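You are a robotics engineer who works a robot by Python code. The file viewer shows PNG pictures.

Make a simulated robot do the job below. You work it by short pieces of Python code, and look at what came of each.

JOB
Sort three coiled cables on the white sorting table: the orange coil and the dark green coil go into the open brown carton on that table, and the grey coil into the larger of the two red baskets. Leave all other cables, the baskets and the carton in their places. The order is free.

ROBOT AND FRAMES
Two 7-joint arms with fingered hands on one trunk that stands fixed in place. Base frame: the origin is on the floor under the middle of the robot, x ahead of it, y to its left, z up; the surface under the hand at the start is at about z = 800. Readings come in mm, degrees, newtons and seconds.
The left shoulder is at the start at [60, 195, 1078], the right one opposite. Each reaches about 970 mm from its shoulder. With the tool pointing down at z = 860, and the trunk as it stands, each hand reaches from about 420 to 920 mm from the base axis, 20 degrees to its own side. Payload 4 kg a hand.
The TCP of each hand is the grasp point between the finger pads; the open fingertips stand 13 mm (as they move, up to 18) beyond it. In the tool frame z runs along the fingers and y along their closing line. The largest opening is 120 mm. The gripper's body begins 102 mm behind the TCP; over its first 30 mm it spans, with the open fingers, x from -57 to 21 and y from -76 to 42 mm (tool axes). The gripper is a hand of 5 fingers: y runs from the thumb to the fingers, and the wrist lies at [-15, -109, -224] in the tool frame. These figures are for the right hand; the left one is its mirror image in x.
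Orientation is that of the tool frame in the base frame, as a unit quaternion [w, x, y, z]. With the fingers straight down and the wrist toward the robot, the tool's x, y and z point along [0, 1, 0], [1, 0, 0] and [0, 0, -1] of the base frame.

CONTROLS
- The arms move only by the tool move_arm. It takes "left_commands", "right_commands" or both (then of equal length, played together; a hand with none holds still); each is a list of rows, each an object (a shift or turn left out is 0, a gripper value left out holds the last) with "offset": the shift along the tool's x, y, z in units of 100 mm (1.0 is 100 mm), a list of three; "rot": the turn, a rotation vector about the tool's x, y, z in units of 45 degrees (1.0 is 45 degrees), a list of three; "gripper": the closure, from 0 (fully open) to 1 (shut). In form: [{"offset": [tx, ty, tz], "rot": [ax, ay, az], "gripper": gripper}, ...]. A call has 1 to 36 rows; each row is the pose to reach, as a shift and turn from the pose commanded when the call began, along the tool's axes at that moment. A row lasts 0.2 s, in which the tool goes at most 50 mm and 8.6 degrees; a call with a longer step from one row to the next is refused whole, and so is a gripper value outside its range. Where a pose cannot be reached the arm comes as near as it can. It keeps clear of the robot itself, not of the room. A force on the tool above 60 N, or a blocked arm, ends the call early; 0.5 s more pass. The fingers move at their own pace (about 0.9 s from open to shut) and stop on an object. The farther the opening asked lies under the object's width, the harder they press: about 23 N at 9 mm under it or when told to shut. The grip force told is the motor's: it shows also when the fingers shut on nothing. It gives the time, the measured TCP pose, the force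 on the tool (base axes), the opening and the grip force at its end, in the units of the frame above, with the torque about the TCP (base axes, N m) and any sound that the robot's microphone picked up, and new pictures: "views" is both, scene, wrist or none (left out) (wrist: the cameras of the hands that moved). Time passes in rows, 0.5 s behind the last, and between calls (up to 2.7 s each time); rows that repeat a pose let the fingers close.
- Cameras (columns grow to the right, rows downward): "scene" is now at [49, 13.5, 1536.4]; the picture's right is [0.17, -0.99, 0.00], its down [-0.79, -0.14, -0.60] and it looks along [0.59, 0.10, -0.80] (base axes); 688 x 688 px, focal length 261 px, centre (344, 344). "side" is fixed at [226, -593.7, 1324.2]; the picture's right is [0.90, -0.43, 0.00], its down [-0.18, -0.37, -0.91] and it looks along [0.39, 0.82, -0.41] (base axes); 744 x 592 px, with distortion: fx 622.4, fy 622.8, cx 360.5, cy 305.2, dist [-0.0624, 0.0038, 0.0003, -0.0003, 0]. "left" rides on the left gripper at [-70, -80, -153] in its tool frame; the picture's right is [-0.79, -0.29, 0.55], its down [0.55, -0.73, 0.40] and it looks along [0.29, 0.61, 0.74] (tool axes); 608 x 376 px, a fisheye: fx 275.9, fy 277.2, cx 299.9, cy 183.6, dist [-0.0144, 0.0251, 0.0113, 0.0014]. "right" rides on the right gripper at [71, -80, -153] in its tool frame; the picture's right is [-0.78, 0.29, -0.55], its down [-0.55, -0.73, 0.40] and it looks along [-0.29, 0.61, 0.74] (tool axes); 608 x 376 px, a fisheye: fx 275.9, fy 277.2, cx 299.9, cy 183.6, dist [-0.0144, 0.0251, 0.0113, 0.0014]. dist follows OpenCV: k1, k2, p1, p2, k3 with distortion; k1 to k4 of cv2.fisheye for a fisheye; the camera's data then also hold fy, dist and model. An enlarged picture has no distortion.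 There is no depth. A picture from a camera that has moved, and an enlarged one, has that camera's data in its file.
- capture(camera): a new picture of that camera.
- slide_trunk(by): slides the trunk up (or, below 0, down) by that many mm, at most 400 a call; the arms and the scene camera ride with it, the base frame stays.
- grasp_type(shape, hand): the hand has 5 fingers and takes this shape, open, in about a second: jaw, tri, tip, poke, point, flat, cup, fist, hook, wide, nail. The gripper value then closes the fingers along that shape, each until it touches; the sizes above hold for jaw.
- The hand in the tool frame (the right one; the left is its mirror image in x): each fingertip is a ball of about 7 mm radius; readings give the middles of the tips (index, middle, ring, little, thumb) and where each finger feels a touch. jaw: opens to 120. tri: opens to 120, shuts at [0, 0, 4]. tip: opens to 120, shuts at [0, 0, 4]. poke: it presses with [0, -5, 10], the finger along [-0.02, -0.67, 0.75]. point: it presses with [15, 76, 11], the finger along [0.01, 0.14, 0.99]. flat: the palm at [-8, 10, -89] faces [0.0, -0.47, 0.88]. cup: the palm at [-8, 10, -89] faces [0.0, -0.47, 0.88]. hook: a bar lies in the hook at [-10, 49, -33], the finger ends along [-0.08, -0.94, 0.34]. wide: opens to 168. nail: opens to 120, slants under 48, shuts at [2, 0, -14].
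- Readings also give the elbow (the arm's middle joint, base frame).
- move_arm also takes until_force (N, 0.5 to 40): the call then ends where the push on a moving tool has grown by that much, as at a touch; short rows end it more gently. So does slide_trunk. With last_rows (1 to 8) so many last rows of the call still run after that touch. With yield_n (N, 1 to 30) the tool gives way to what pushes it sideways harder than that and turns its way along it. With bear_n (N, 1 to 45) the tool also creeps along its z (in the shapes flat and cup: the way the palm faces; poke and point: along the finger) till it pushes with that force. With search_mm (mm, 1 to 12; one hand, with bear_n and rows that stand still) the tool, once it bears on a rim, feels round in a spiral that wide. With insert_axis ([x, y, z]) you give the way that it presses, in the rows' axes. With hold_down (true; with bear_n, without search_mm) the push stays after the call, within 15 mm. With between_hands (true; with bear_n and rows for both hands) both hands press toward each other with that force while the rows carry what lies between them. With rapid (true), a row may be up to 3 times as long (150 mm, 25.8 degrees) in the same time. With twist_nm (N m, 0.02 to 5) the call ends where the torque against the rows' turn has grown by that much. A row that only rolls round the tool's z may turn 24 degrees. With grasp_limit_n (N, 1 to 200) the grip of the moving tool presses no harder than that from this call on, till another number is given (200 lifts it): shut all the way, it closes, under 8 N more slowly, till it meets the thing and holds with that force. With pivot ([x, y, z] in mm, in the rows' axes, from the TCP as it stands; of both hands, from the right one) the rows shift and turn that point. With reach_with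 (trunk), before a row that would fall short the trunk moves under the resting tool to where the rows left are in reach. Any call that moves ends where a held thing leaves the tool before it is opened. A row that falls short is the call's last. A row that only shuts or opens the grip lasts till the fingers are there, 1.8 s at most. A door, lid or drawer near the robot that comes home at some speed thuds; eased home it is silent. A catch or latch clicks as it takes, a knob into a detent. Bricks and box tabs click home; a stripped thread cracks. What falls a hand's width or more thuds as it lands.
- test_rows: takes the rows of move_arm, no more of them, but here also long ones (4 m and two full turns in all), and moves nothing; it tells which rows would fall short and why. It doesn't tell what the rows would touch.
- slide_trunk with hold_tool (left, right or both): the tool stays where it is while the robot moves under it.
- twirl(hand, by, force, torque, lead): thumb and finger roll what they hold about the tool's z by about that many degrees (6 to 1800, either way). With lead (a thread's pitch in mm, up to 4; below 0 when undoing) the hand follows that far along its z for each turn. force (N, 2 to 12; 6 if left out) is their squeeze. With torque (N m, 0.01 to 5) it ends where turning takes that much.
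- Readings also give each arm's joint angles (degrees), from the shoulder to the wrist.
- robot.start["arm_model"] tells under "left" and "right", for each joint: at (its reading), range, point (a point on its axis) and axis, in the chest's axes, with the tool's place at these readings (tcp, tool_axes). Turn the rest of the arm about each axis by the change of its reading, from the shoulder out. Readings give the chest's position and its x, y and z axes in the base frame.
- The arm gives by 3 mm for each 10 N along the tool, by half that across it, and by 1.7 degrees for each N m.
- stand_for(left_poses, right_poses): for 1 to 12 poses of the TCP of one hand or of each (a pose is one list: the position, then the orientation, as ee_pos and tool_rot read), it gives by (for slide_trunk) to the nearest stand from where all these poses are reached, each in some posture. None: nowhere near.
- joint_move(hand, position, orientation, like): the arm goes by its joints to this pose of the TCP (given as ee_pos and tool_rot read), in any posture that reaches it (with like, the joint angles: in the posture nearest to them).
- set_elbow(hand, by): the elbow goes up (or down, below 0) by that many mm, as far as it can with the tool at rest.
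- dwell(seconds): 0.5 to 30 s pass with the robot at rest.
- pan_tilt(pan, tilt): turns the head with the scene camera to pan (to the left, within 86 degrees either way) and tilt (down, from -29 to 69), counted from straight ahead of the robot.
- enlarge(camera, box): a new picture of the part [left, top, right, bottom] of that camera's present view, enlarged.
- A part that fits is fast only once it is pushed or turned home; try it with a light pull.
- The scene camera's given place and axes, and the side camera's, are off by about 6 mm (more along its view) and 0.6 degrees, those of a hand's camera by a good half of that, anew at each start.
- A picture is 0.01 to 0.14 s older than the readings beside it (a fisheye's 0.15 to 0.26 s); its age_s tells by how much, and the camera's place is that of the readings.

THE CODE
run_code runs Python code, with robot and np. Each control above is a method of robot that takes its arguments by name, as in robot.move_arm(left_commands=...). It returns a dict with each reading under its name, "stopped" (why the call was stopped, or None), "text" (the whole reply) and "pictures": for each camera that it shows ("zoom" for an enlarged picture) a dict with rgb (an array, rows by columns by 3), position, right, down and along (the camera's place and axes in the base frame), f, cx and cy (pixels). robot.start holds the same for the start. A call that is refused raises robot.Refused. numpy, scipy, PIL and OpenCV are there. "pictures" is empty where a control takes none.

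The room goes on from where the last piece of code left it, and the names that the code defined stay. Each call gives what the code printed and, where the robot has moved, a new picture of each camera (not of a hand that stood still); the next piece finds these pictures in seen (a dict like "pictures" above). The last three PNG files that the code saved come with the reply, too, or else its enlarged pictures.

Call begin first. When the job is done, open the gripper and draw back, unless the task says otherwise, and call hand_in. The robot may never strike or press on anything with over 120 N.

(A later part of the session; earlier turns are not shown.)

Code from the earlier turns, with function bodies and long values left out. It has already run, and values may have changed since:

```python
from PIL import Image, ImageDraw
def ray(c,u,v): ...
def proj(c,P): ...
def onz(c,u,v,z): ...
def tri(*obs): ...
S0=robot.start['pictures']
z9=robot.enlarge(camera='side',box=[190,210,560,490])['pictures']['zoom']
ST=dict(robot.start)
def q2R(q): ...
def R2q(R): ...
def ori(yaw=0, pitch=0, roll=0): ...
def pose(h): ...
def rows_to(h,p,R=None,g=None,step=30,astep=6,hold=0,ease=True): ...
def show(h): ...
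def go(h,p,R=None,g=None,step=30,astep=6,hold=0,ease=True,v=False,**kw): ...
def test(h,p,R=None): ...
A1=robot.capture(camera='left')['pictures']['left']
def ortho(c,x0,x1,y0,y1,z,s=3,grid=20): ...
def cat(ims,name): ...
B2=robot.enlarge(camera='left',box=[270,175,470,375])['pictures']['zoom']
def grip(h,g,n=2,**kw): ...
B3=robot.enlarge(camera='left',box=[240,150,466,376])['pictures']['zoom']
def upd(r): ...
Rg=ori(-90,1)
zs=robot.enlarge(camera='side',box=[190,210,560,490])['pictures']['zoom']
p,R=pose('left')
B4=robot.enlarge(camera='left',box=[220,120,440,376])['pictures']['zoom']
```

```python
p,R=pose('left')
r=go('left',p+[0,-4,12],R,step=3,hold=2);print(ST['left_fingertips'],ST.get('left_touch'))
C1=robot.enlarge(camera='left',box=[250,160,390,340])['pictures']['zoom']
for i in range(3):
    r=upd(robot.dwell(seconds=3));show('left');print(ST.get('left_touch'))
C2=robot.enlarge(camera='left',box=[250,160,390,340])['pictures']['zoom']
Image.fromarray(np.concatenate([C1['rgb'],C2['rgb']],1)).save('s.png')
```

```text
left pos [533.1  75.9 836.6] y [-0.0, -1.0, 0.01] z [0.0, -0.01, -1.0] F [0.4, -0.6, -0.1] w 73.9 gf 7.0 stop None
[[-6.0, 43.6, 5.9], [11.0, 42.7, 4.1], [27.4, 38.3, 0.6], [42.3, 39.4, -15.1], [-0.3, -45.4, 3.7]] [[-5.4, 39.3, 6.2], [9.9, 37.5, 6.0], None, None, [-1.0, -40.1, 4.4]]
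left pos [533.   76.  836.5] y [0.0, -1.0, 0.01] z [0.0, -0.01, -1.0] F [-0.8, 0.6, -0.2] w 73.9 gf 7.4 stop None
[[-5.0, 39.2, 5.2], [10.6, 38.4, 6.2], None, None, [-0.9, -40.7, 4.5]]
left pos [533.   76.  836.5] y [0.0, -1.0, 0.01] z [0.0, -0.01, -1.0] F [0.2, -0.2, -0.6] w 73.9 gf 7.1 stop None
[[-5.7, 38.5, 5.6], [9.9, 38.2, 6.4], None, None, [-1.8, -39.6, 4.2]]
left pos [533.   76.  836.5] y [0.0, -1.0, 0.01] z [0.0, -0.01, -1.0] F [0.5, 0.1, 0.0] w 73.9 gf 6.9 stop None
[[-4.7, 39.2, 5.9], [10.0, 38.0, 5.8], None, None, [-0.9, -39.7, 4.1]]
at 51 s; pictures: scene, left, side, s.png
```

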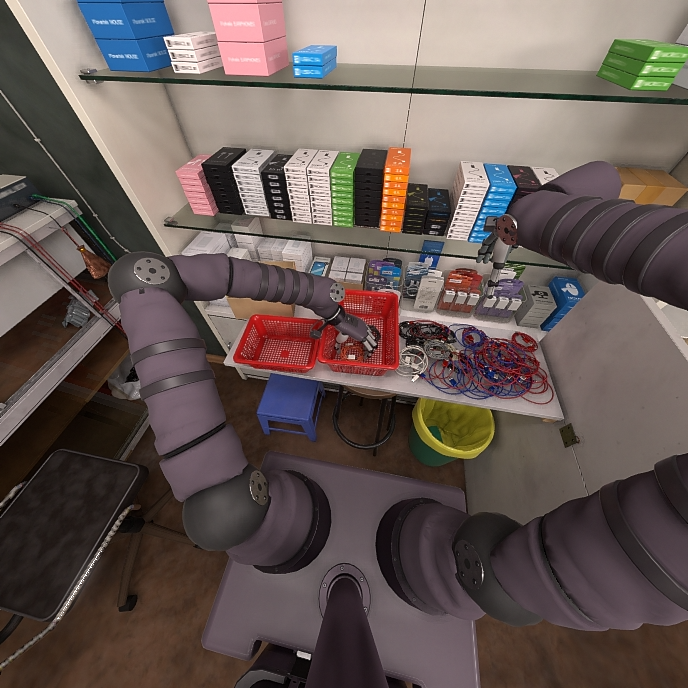

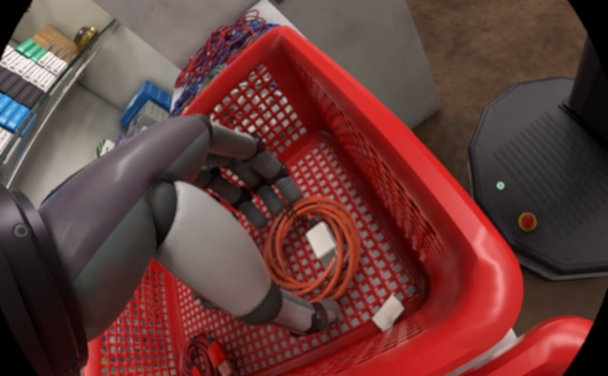

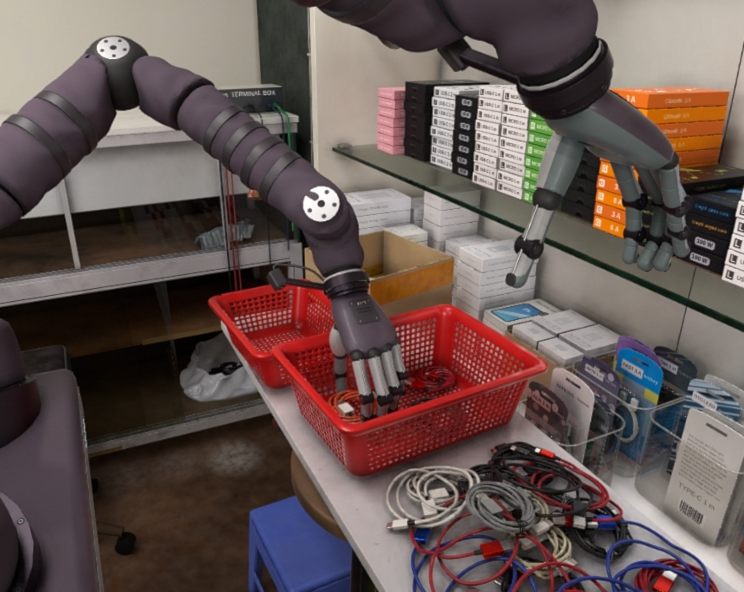

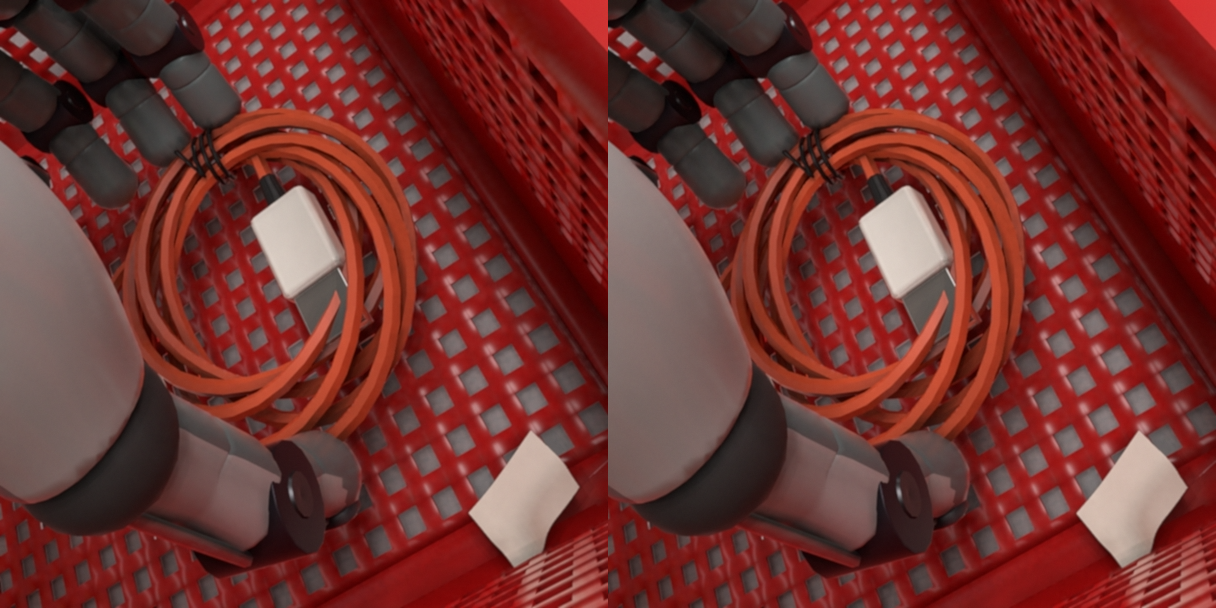

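```python
r=go('left',[545,72,965],ori(-90),step=12)
if not r['stopped']: r=go('left',[600,250,970],ori(-40),step=15,astep=4)
if not r['stopped']: r=go('left',[660,450,975],ori(10),step=15,astep=4,hold=2)
print(ST.get('left_touch'))
D1=robot.capture(camera='left')['pictures']['left']
D1z=robot.enlarge(camera='left',box=[200,60,500,360])['pictures']['zoom']
Image.fromarray(D1z['rgb']).save('d.png')
cat([ortho(D1z,610,900,300,590,912,2),ortho(D1z,610,900,300,590,810,2)],'o.png')
```

```text
left pos [545.5  73.2 964.5] y [0.0, -1.0, 0.0] z [-0.0, -0.0, -1.0] F [-0.7, -1.2, -0.2] w 73.9 gf 7.0 stop None
left pos [600.1 249.1 970.7] y [0.76, -0.65, -0.0] z [0.0, 0.0, -1.0] F [0.5, 0.5, -1.0] w 73.9 gf 7.2 stop None
left pos [656.5 450.6 977.1] y [0.98, 0.18, 0.0] z [0.0, 0.0, -1.0] F [0.2, 0.6, -0.7] w 73.9 gf 7.5 stop None
[[-5.4, 39.8, 5.9], [9.4, 38.7, 5.4], None, None, [-0.4, -39.4, 4.7]]
at 62 s; pictures: scene, left, side, d.png, o.png
```

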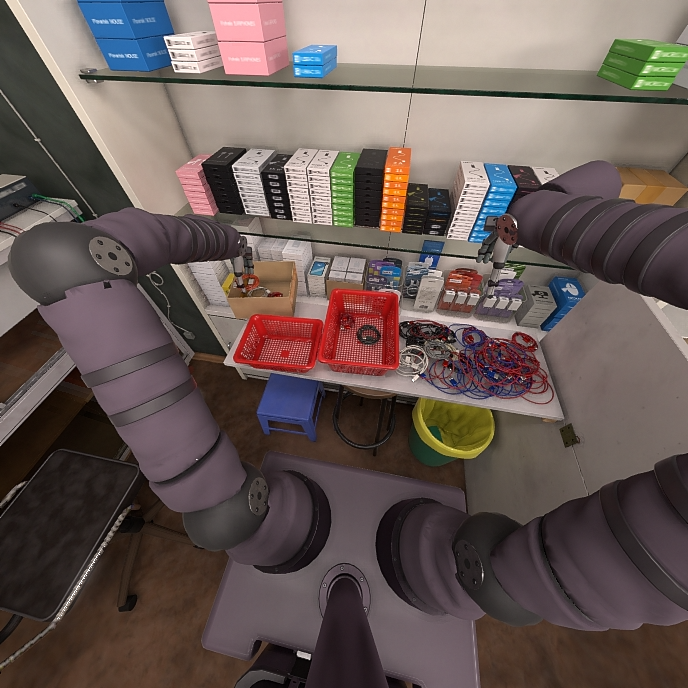

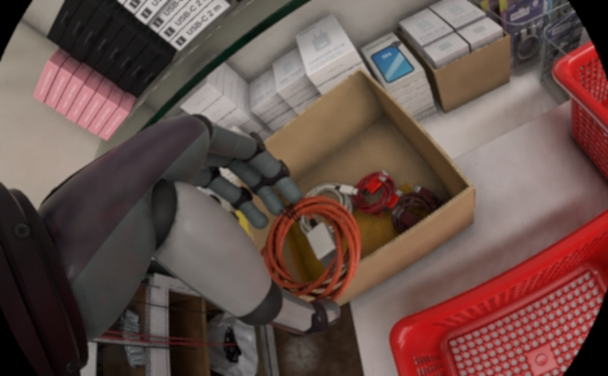

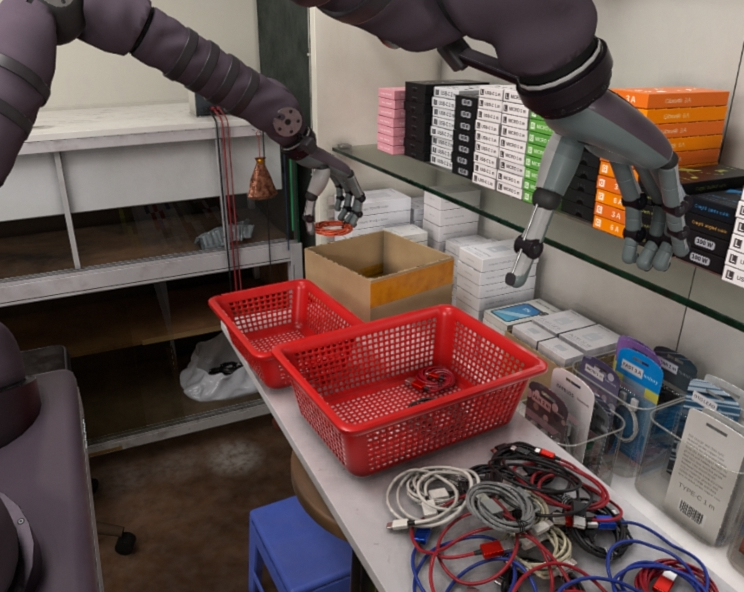

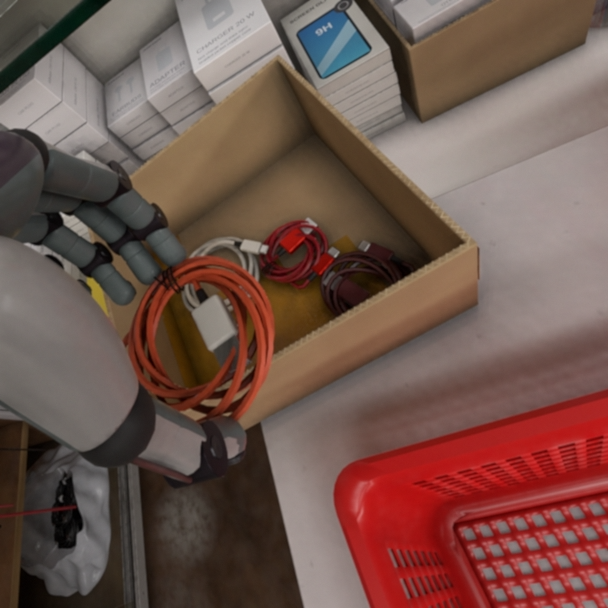

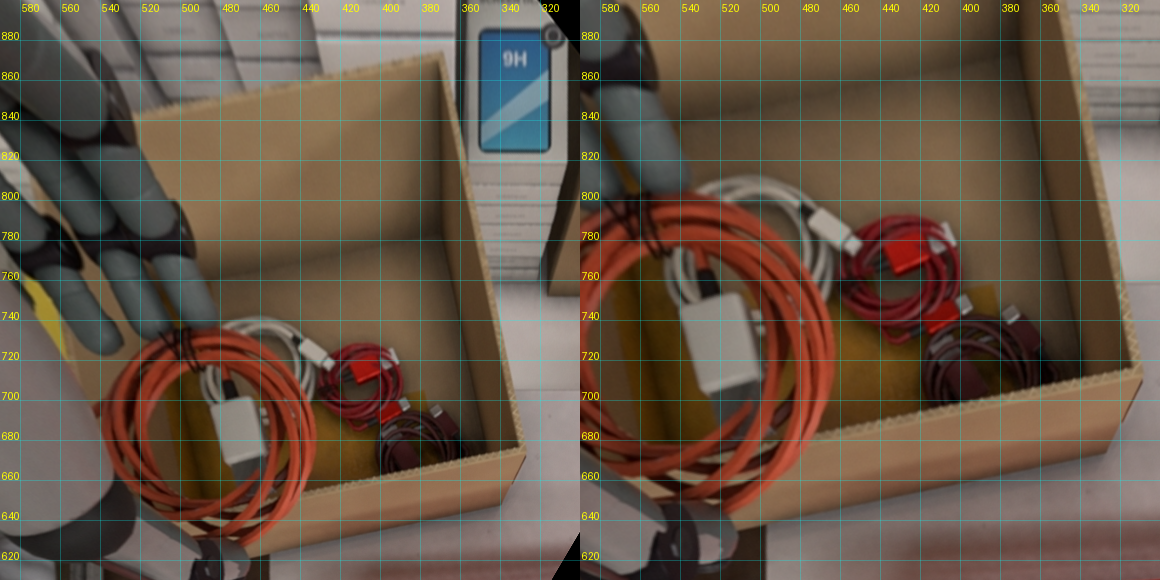

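```python
def edge_x(c,pts,zs=(1040,1060,1080)):
    return [[round(onz(c,*p,z)[0]) for p in pts] for z in zs]
E=robot.enlarge(camera='left',box=[130,0,330,150])['pictures']['zoom']
Image.fromarray(E['rgb']).save('e.png')
E2=robot.enlarge(camera='side',box=[240,90,480,280])['pictures']['zoom']
Image.fromarray(E2['rgb']).save('e2.png')
print(edge_x(D1,[(160,112),(230,51),(290,8)]))
print(edge_x(A1,[(215,106),(270,55),(335,8)]))
print(edge_x(S0['scene'],[(250,235),(300,240),(440,255)]))
```

```text
[[846, 841, 839], [789, 785, 784], [733, 730, 729]]
[[820, 827, 823], [778, 784, 780], [736, 741, 738]]
[[825, 824, 817], [793, 793, 786], [762, 761, 755]]
at 62 s; pictures: e.png, e2.png
```

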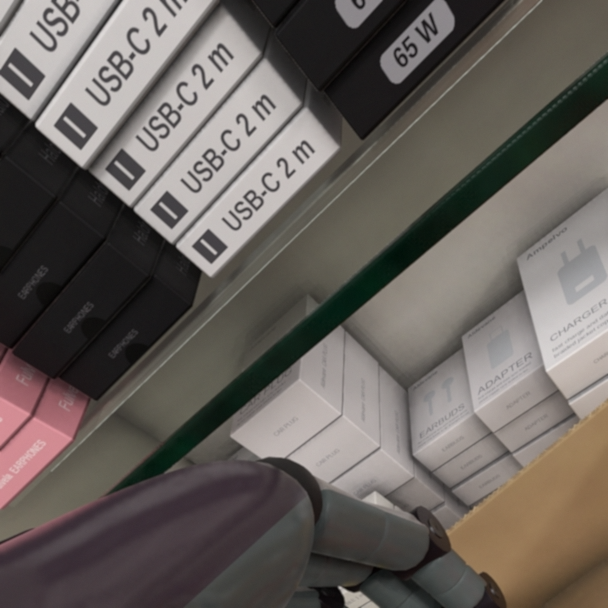

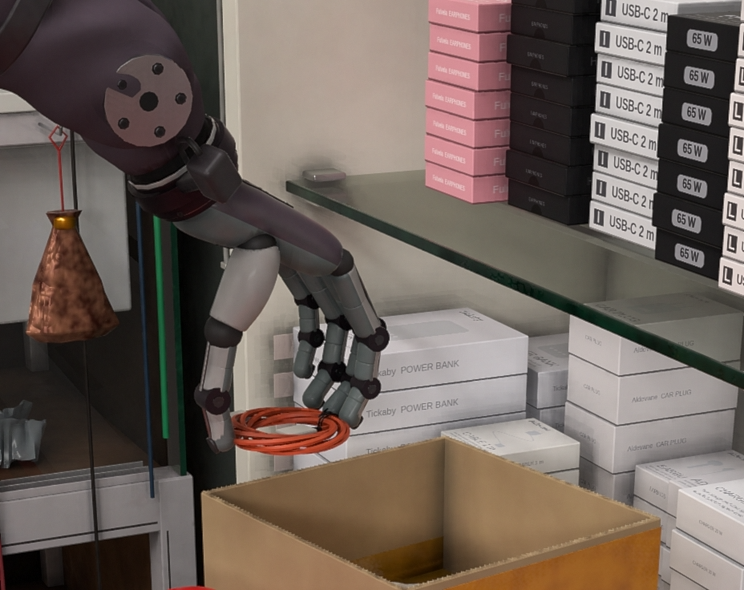

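```python
Rc=ori(12)
r=go('left',[690,462,945],Rc,step=10,until_force=4)
if not r['stopped']: r=go('left',[724,467,935],Rc,step=10,until_force=4)
if not r['stopped']: r=go('left',[724,467,875],Rc,step=10,until_force=3,hold=1)
print(ST.get('left_touch'))
E=robot.enlarge(camera='left',box=[200,100,470,370])['pictures']['zoom']
E2=robot.enlarge(camera='side',box=[240,130,480,320])['pictures']['zoom']
```

```text
left pos [691.9 462.3 942.3] y [0.98, 0.2, 0.0] z [0.0, 0.0, -1.0] F [0.5, -0.1, -1.2] w 73.9 gf 6.8 stop None
left pos [723.8 467.2 936.2] y [0.98, 0.2, 0.0] z [0.0, 0.0, -1.0] F [0.6, 0.3, -0.4] w 73.9 gf 7.2 stop None
left pos [723.2 466.6 875.4] y [0.98, 0.21, 0.0] z [0.0, -0.0, -1.0] F [-0.7, -0.1, 0.0] w 73.9 gf 7.8 stop None
[[-5.4, 39.3, 5.4], [9.7, 37.9, 5.8], None, None, [-0.2, -40.0, 5.0]]
at 70 s; pictures: scene, left, side, 080_zoom.png, 081_zoom.png
```

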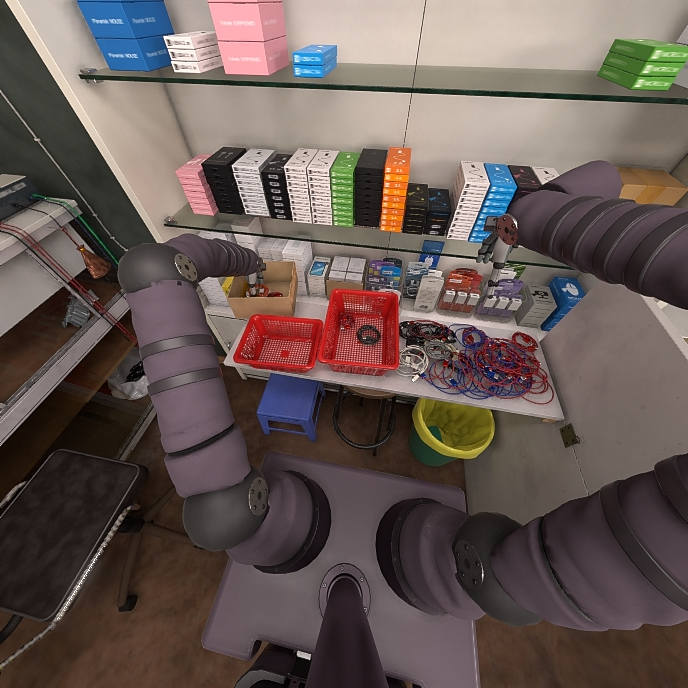

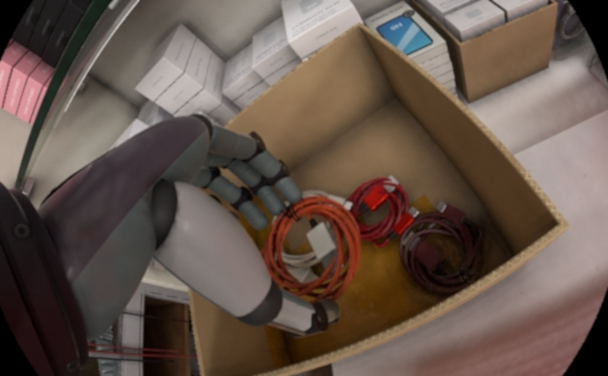

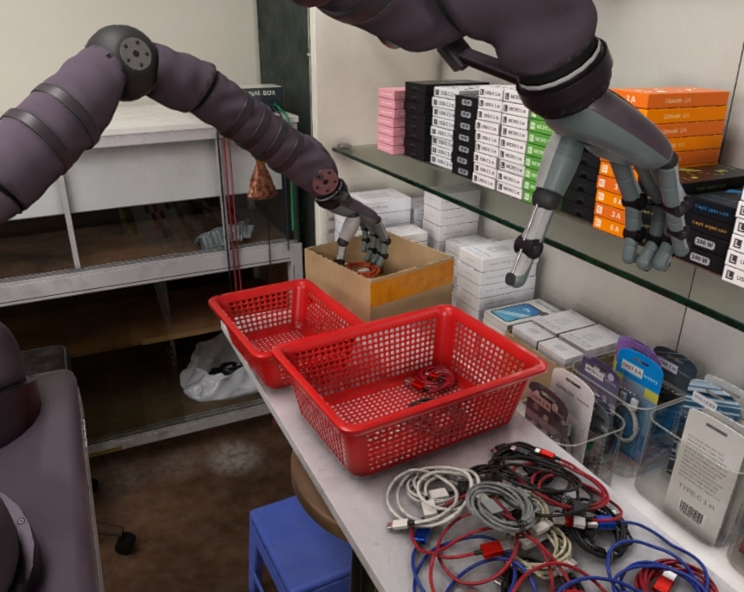

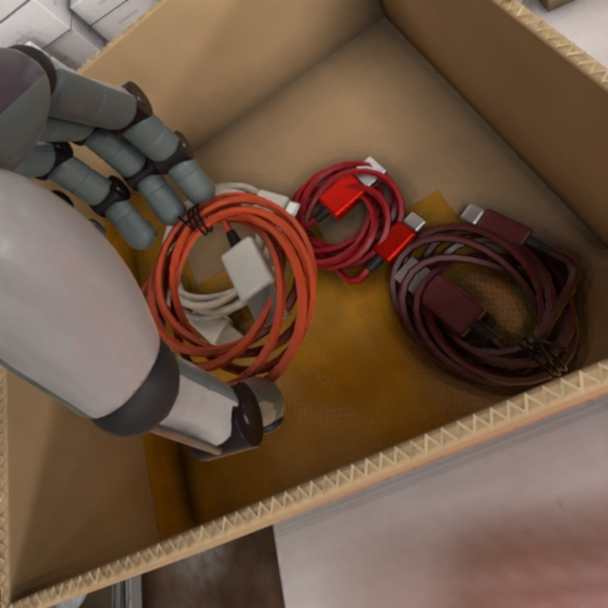

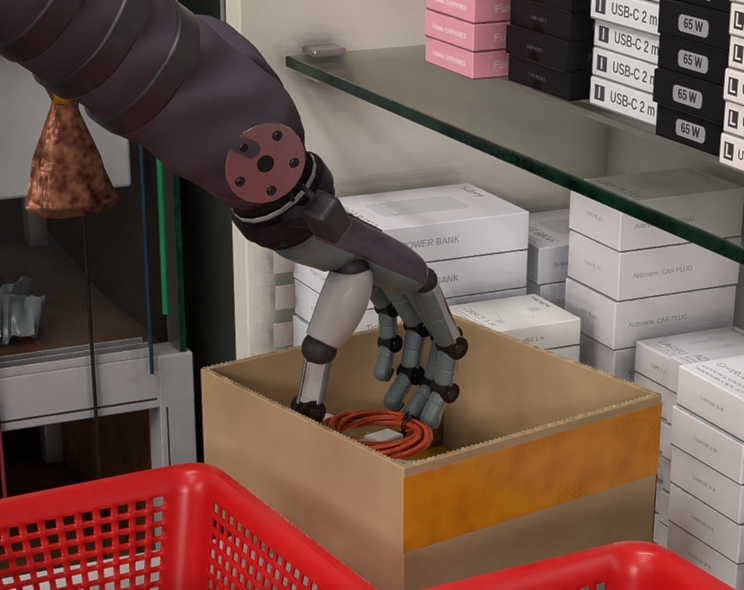

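```python
r=go('left',[719,464,845],Rc,step=6,until_force=3)
if not r['stopped']: r=go('left',[719,464,826],Rc,step=2,ease=False,until_force=1.5)
print(ST.get('left_touch'))
r=grip('left',0.27,4);show('left');print(ST.get('left_touch'))
r=go('left',[722,465,935],Rc,step=10,until_force=4)
E=robot.enlarge(camera='left',box=[200,100,470,370])['pictures']['zoom']
```

```text
left pos [719.2 462.6 844.2] y [0.98, 0.2, -0.01] z [-0.01, 0.0, -1.0] F [-0.3, -0.9, -0.1] w 73.9 gf 7.4 stop None
left pos [719.7 463.7 830.8] y [0.98, 0.21, -0.0] z [-0.0, -0.0, -1.0] F [0.2, -0.6, 0.6] w 73.9 gf 7.5 stop stopped in row 10 (left hand): the force on the tool changed by as much as was asked; the commanded pose now lies on the row's line, as far along as the tool got
[[-5.2, 39.5, 6.2], [10.3, 36.2, 6.5], None, None, [-0.7, -39.9, 4.0]]
left pos [719.7 463.9 831. ] y [0.98, 0.21, -0.0] z [-0.0, -0.0, -1.0] F [-0.2, 1.1, -0.2] w 88.6 gf 0.1 stop None
None
left pos [722.2 464.5 933.6] y [0.98, 0.21, 0.0] z [0.0, 0.0, -1.0] F [-0.6, -0.1, -0.2] w 88.6 gf 0.0 stop None
at 81 s; pictures: scene, left, side, 087_zoom.png
```

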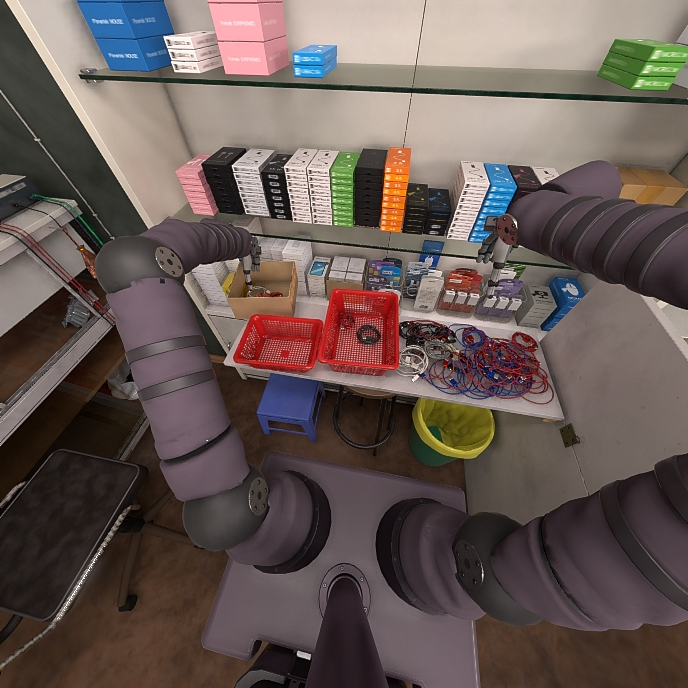

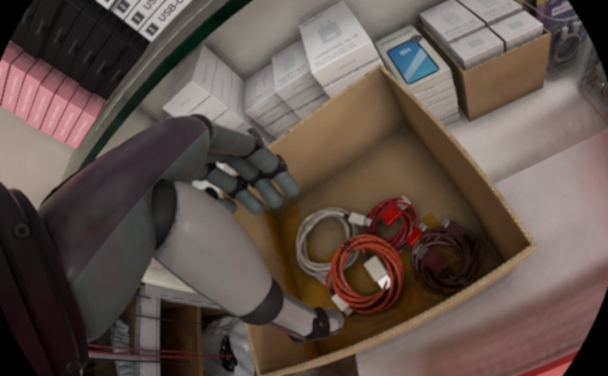

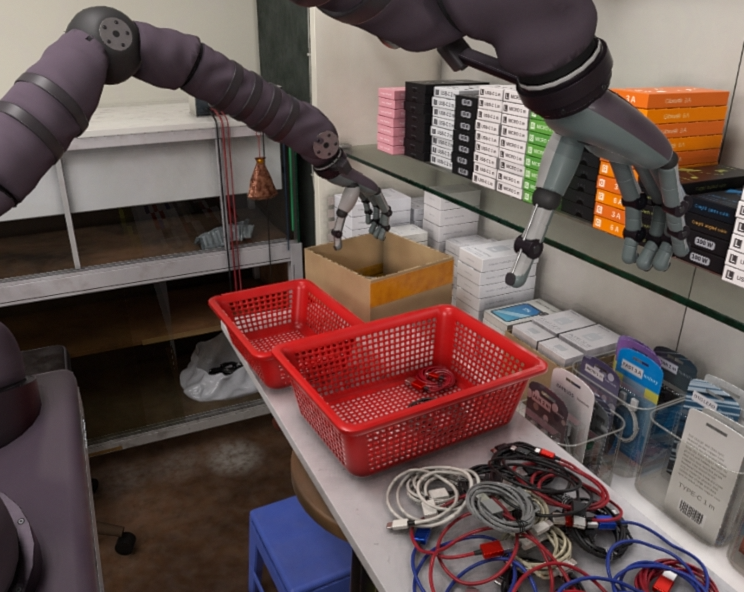

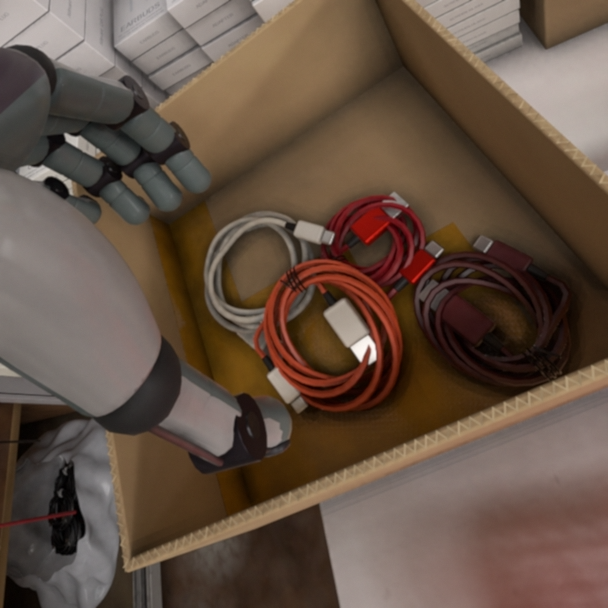

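```python
r=go('left',[660,450,975],Rc,step=20)
r=go('left',[620,100,975],ori(0),step=30,g=0.1)
r=go('left',[625,45,915],ori(0),step=15,hold=2)
G1=robot.enlarge(camera='left',box=[260,130,460,330])['pictures']['zoom']
Image.fromarray(G1['rgb']).save('g.png')
cat([ortho(G1,560,740,-40,150,811,3.3),ortho(B2,560,740,-40,150,811,3.3)],'o.png')
```

```text
left pos [658.6 449.7 975.9] y [0.98, 0.21, 0.0] z [0.0, 0.0, -1.0] F [-0.5, -0.2, 0.4] w 88.6 gf 0.0 stop None
left pos [620.  100.2 977.7] y [1.0, -0.0, -0.0] z [-0.0, -0.0, -1.0] F [0.8, -0.2, -0.8] w 107.3 gf 0.1 stop None
left pos [627.3  45.8 914.4] y [1.0, 0.0, 0.0] z [0.0, -0.0, -1.0] F [0.7, -0.4, -0.6] w 107.3 gf 0.1 stop None
at 88 s; pictures: scene, left, side, g.png, o.png
```

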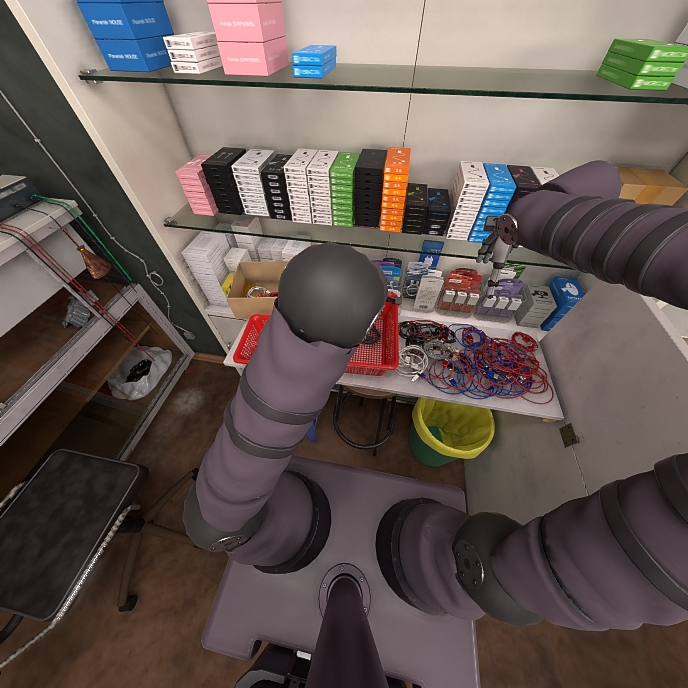

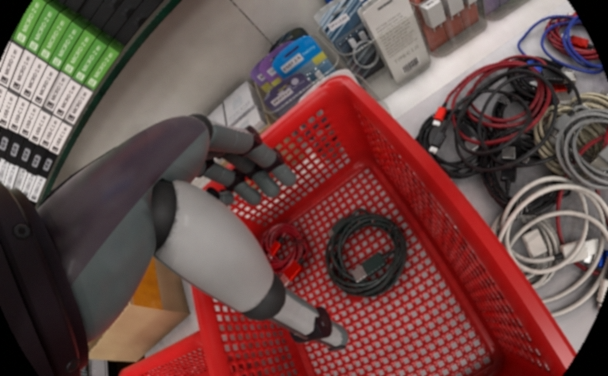

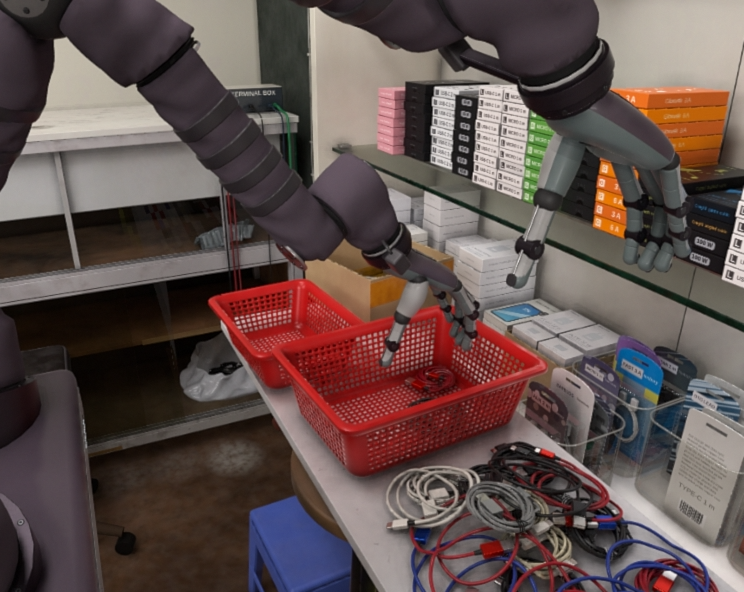

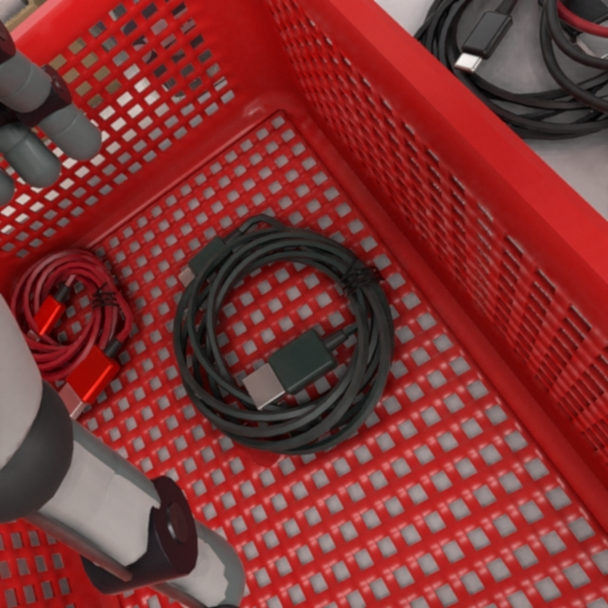

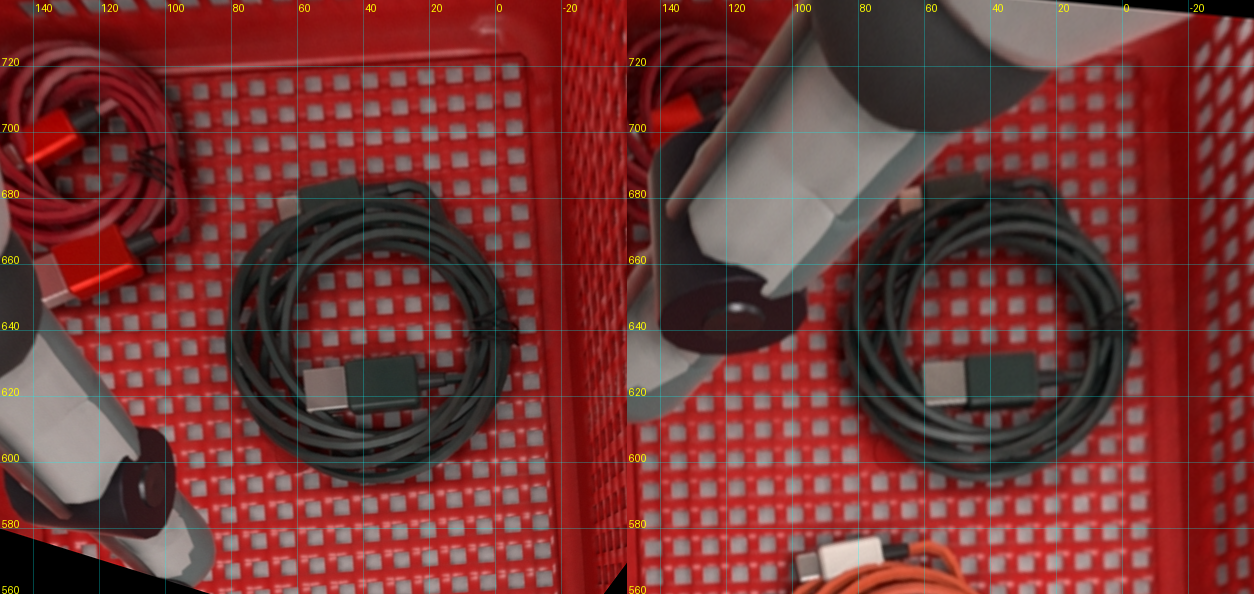

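```python
Rg=ori(-30,0.6)
r=go('left',[635,36,880],Rg,g=0.16,hold=1,step=10)
r=go('left',[635,36,836],Rg,hold=2,step=10,until_force=4)
G2=robot.enlarge(camera='left',box=[230,140,430,370])['pictures']['zoom']
Image.fromarray(G2['rgb']).save('g.png')
print(ST['left_joint angles'],ST['left_elbow'])
p,R=pose('left');tips=p+R.apply(ST['left_fingertips']);print(tips)
im=ortho(G2,560,720,-40,120,811,4);d=ImageDraw.Draw(im)
for t in tips:
    u,v=(120-t[1])*4,(720-t[0])*4;d.ellipse([u-28,v-28,u+28,v+28],outline=(0,255,0))
im.save('o.png')
```

```text
left pos [632.9  35.4 879.7] y [0.87, -0.5, 0.01] z [0.01, -0.0, -1.0] F [-1.0, -0.3, 0.1] w 101.8 gf 0.1 stop None
left pos [636.2  36.3 835.4] y [0.87, -0.5, 0.01] z [0.01, -0.0, -1.0] F [0.1, 0.4, -0.5] w 101.8 gf 0.1 stop None
[-49.1, 56.8, -47.4, 115.0, -59.9, -27.7, 57.1] [285.5, 53.4, 1313.8]
[[683.3   2.6 831.2]
 [691.5  17.  831.8]
 [701.1  30.1 836.1]
 [710.8  43.1 851.3]
 [586.3  66.3 830.5]]
at 93 s; pictures: scene, left, side, g.png, o.png
```

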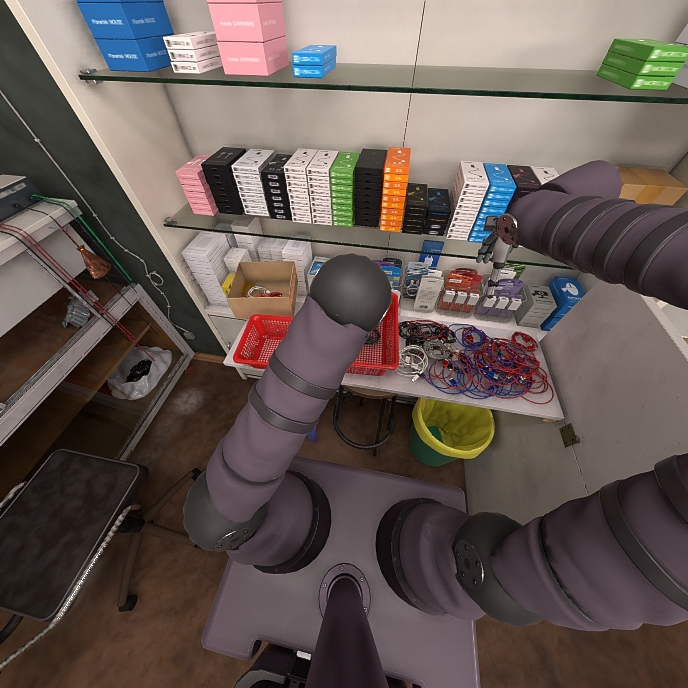

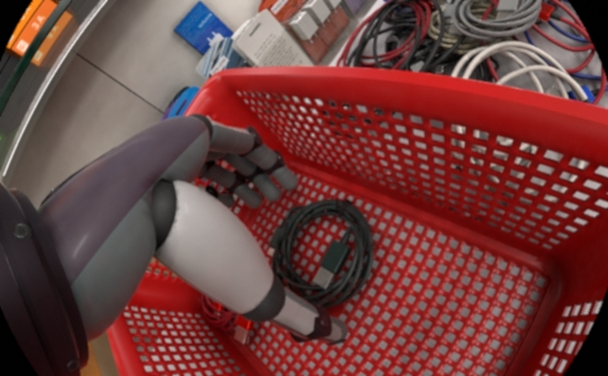

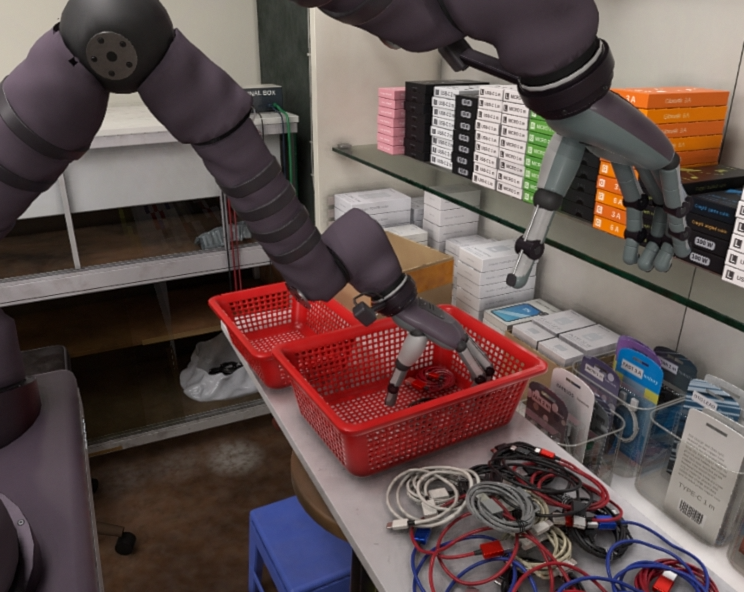

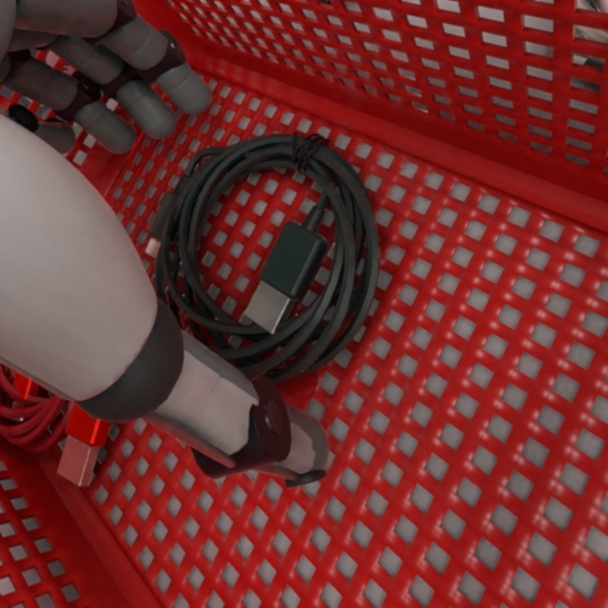

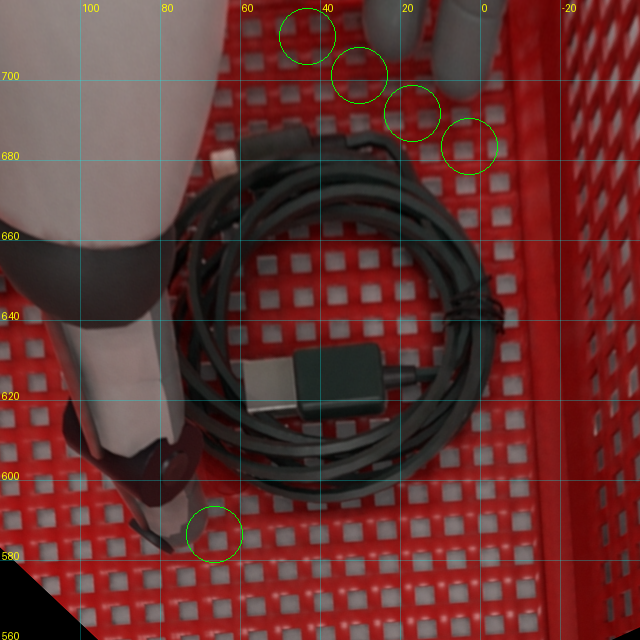

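```python
r=go('left',[637.5,36,808],Rg,step=2,ease=False,until_force=2);print(ST.get('left_touch'))
r=upd(robot.dwell(seconds=0.5));show('left');print(ST.get('left_touch'))
r=grip('left',0.5,6,grasp_limit_n=7);show('left');print(ST['left_fingertips'],ST.get('left_touch'))
r=upd(robot.dwell(seconds=1));show('left');print(ST['left_fingertips'],ST.get('left_touch'))
G2=robot.enlarge(camera='left',box=[230,140,430,370])['pictures']['zoom']
```

```text
left pos [636.5  36.6 815.2] y [0.87, -0.5, 0.01] z [0.01, -0.0, -1.0] F [-0.4, 0.6, 1.5] w 101.9 gf 0.1 stop stopped in row 13 (left hand): the force on the tool changed by as much as was asked; the commanded pose now lies on the row's line, as far along as the tool got
[None, [8.5, 56.8, 14.0], None, None, None]
left pos [636.3  36.2 815.1] y [0.87, -0.5, 0.01] z [0.01, -0.0, -1.0] F [0.4, 0.9, 1.5] w 102.0 gf 0.0 stop None
[None, [8.0, 57.6, 12.5], None, None, [0.0, -58.6, 11.0]]
left pos [636.1  36.  813.7] y [0.86, -0.5, 0.01] z [0.01, -0.0, -1.0] F [-0.2, 0.7, 2.9] w 81.1 gf 7.0 stop None
[[-6.8, 45.4, 4.7], [11.1, 44.5, 4.1], [27.1, 42.9, 0.4], [43.5, 44.6, -15.3], [-0.3, -49.4, 3.5]] [[-5.9, 41.1, 5.7], [8.7, 38.9, 4.1], [27.0, 39.5, 3.9], None, [-2.3, -47.4, 6.8]]
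left pos [636.2  36.  813.7] y [0.86, -0.5, 0.01] z [0.01, -0.0, -1.0] F [-1.0, -0.3, 3.2] w 80.8 gf 7.2 stop None
[[-6.8, 45.4, 4.7], [11.4, 44.7, 5.0], [27.1, 42.9, 0.4], [43.5, 44.6, -15.3], [-0.3, -49.4, 3.5]] [[-5.8, 40.7, 5.8], [8.7, 39.7, 4.9], [27.3, 39.4, 4.7], None, [-1.9, -47.0, 6.8]]
at 99 s; pictures: scene, left, side, 102_zoom.png
```

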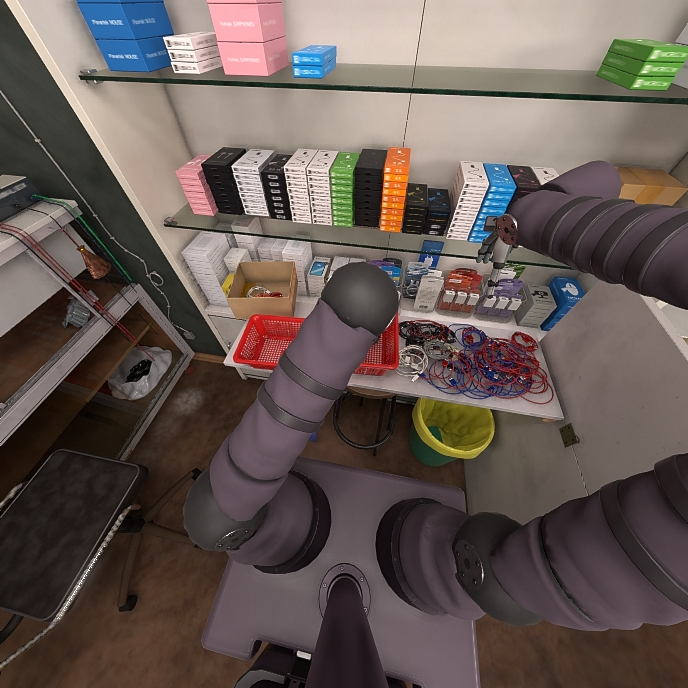

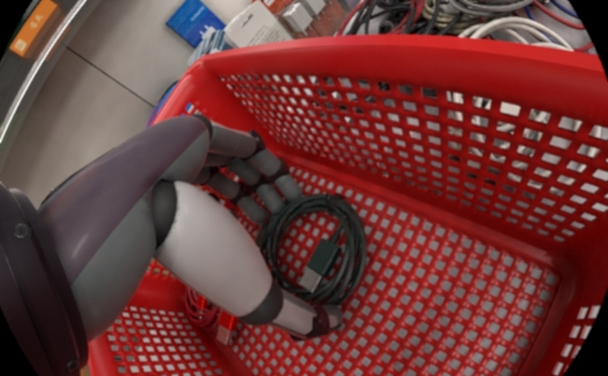

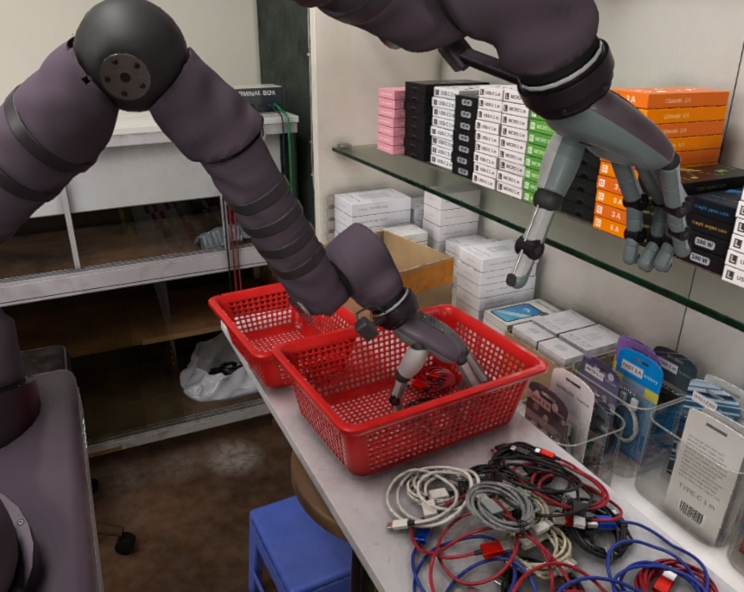

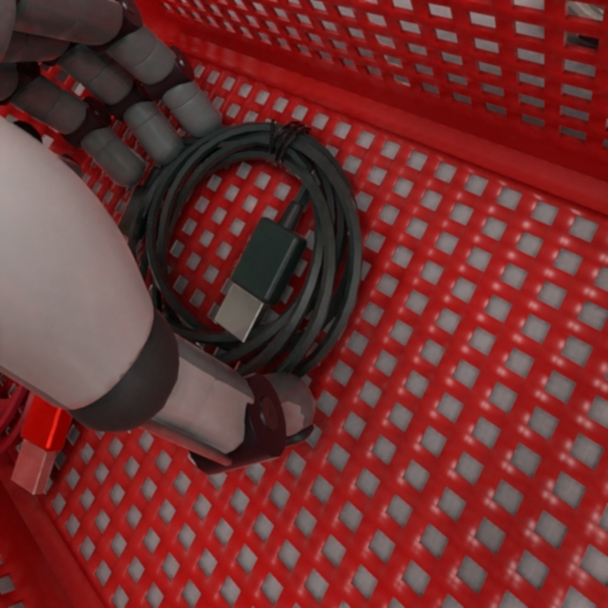

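```python
p,R=pose('left')
r=go('left',p+[0,0,9],R,step=1.5,hold=2);print(ST['left_fingertips'],ST.get('left_touch'))
if not r['stopped']:
    r=go('left',p+[-3,5,24],R,step=3,hold=2);print(ST.get('left_touch'))
    for i in range(2):
        r=upd(robot.dwell(seconds=2));show('left');print(ST.get('left_touch'))
G2=robot.enlarge(camera='left',box=[230,140,430,370])['pictures']['zoom']
```

```text
left pos [636.7  35.6 823.1] y [0.87, -0.5, 0.01] z [0.01, -0.0, -1.0] F [0.3, 0.6, -0.8] w 81.3 gf 6.9 stop None
[[-6.8, 45.4, 4.7], [11.4, 44.7, 5.0], [27.1, 42.9, 0.4], [43.5, 44.6, -15.3], [-0.3, -49.4, 3.5]] [[-6.6, 41.5, 4.7], [9.7, 40.6, 5.0], [26.9, 39.2, 5.1], None, [0.0, -43.0, 4.1]]
left pos [632.9  42.2 837.9] y [0.87, -0.5, 0.01] z [0.01, -0.0, -1.0] F [-1.1, 0.1, -0.3] w 81.3 gf 7.0 stop None
[[-6.0, 40.9, 5.6], [8.5, 40.3, 5.5], [27.8, 39.0, 5.5], None, [-0.2, -43.0, 4.1]]
left pos [632.6  42.1 838. ] y [0.87, -0.5, 0.01] z [0.01, -0.0, -1.0] F [0.0, -0.2, 0.0] w 81.5 gf 7.1 stop None
[[-4.6, 41.6, 4.9], [8.5, 39.8, 5.5], [28.5, 38.9, 4.2], None, [0.1, -42.9, 4.4]]
left pos [632.6  42.1 838. ] y [0.87, -0.5, 0.01] z [0.01, -0.0, -1.0] F [-0.4, 0.0, 0.1] w 79.4 gf 7.2 stop None
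[[-5.4, 41.0, 5.3], [9.1, 39.6, 5.2], [28.7, 40.3, 5.3], None, [0.2, -42.2, 4.4]]
at 107 s; pictures: scene, left, side, 108_zoom.png
```

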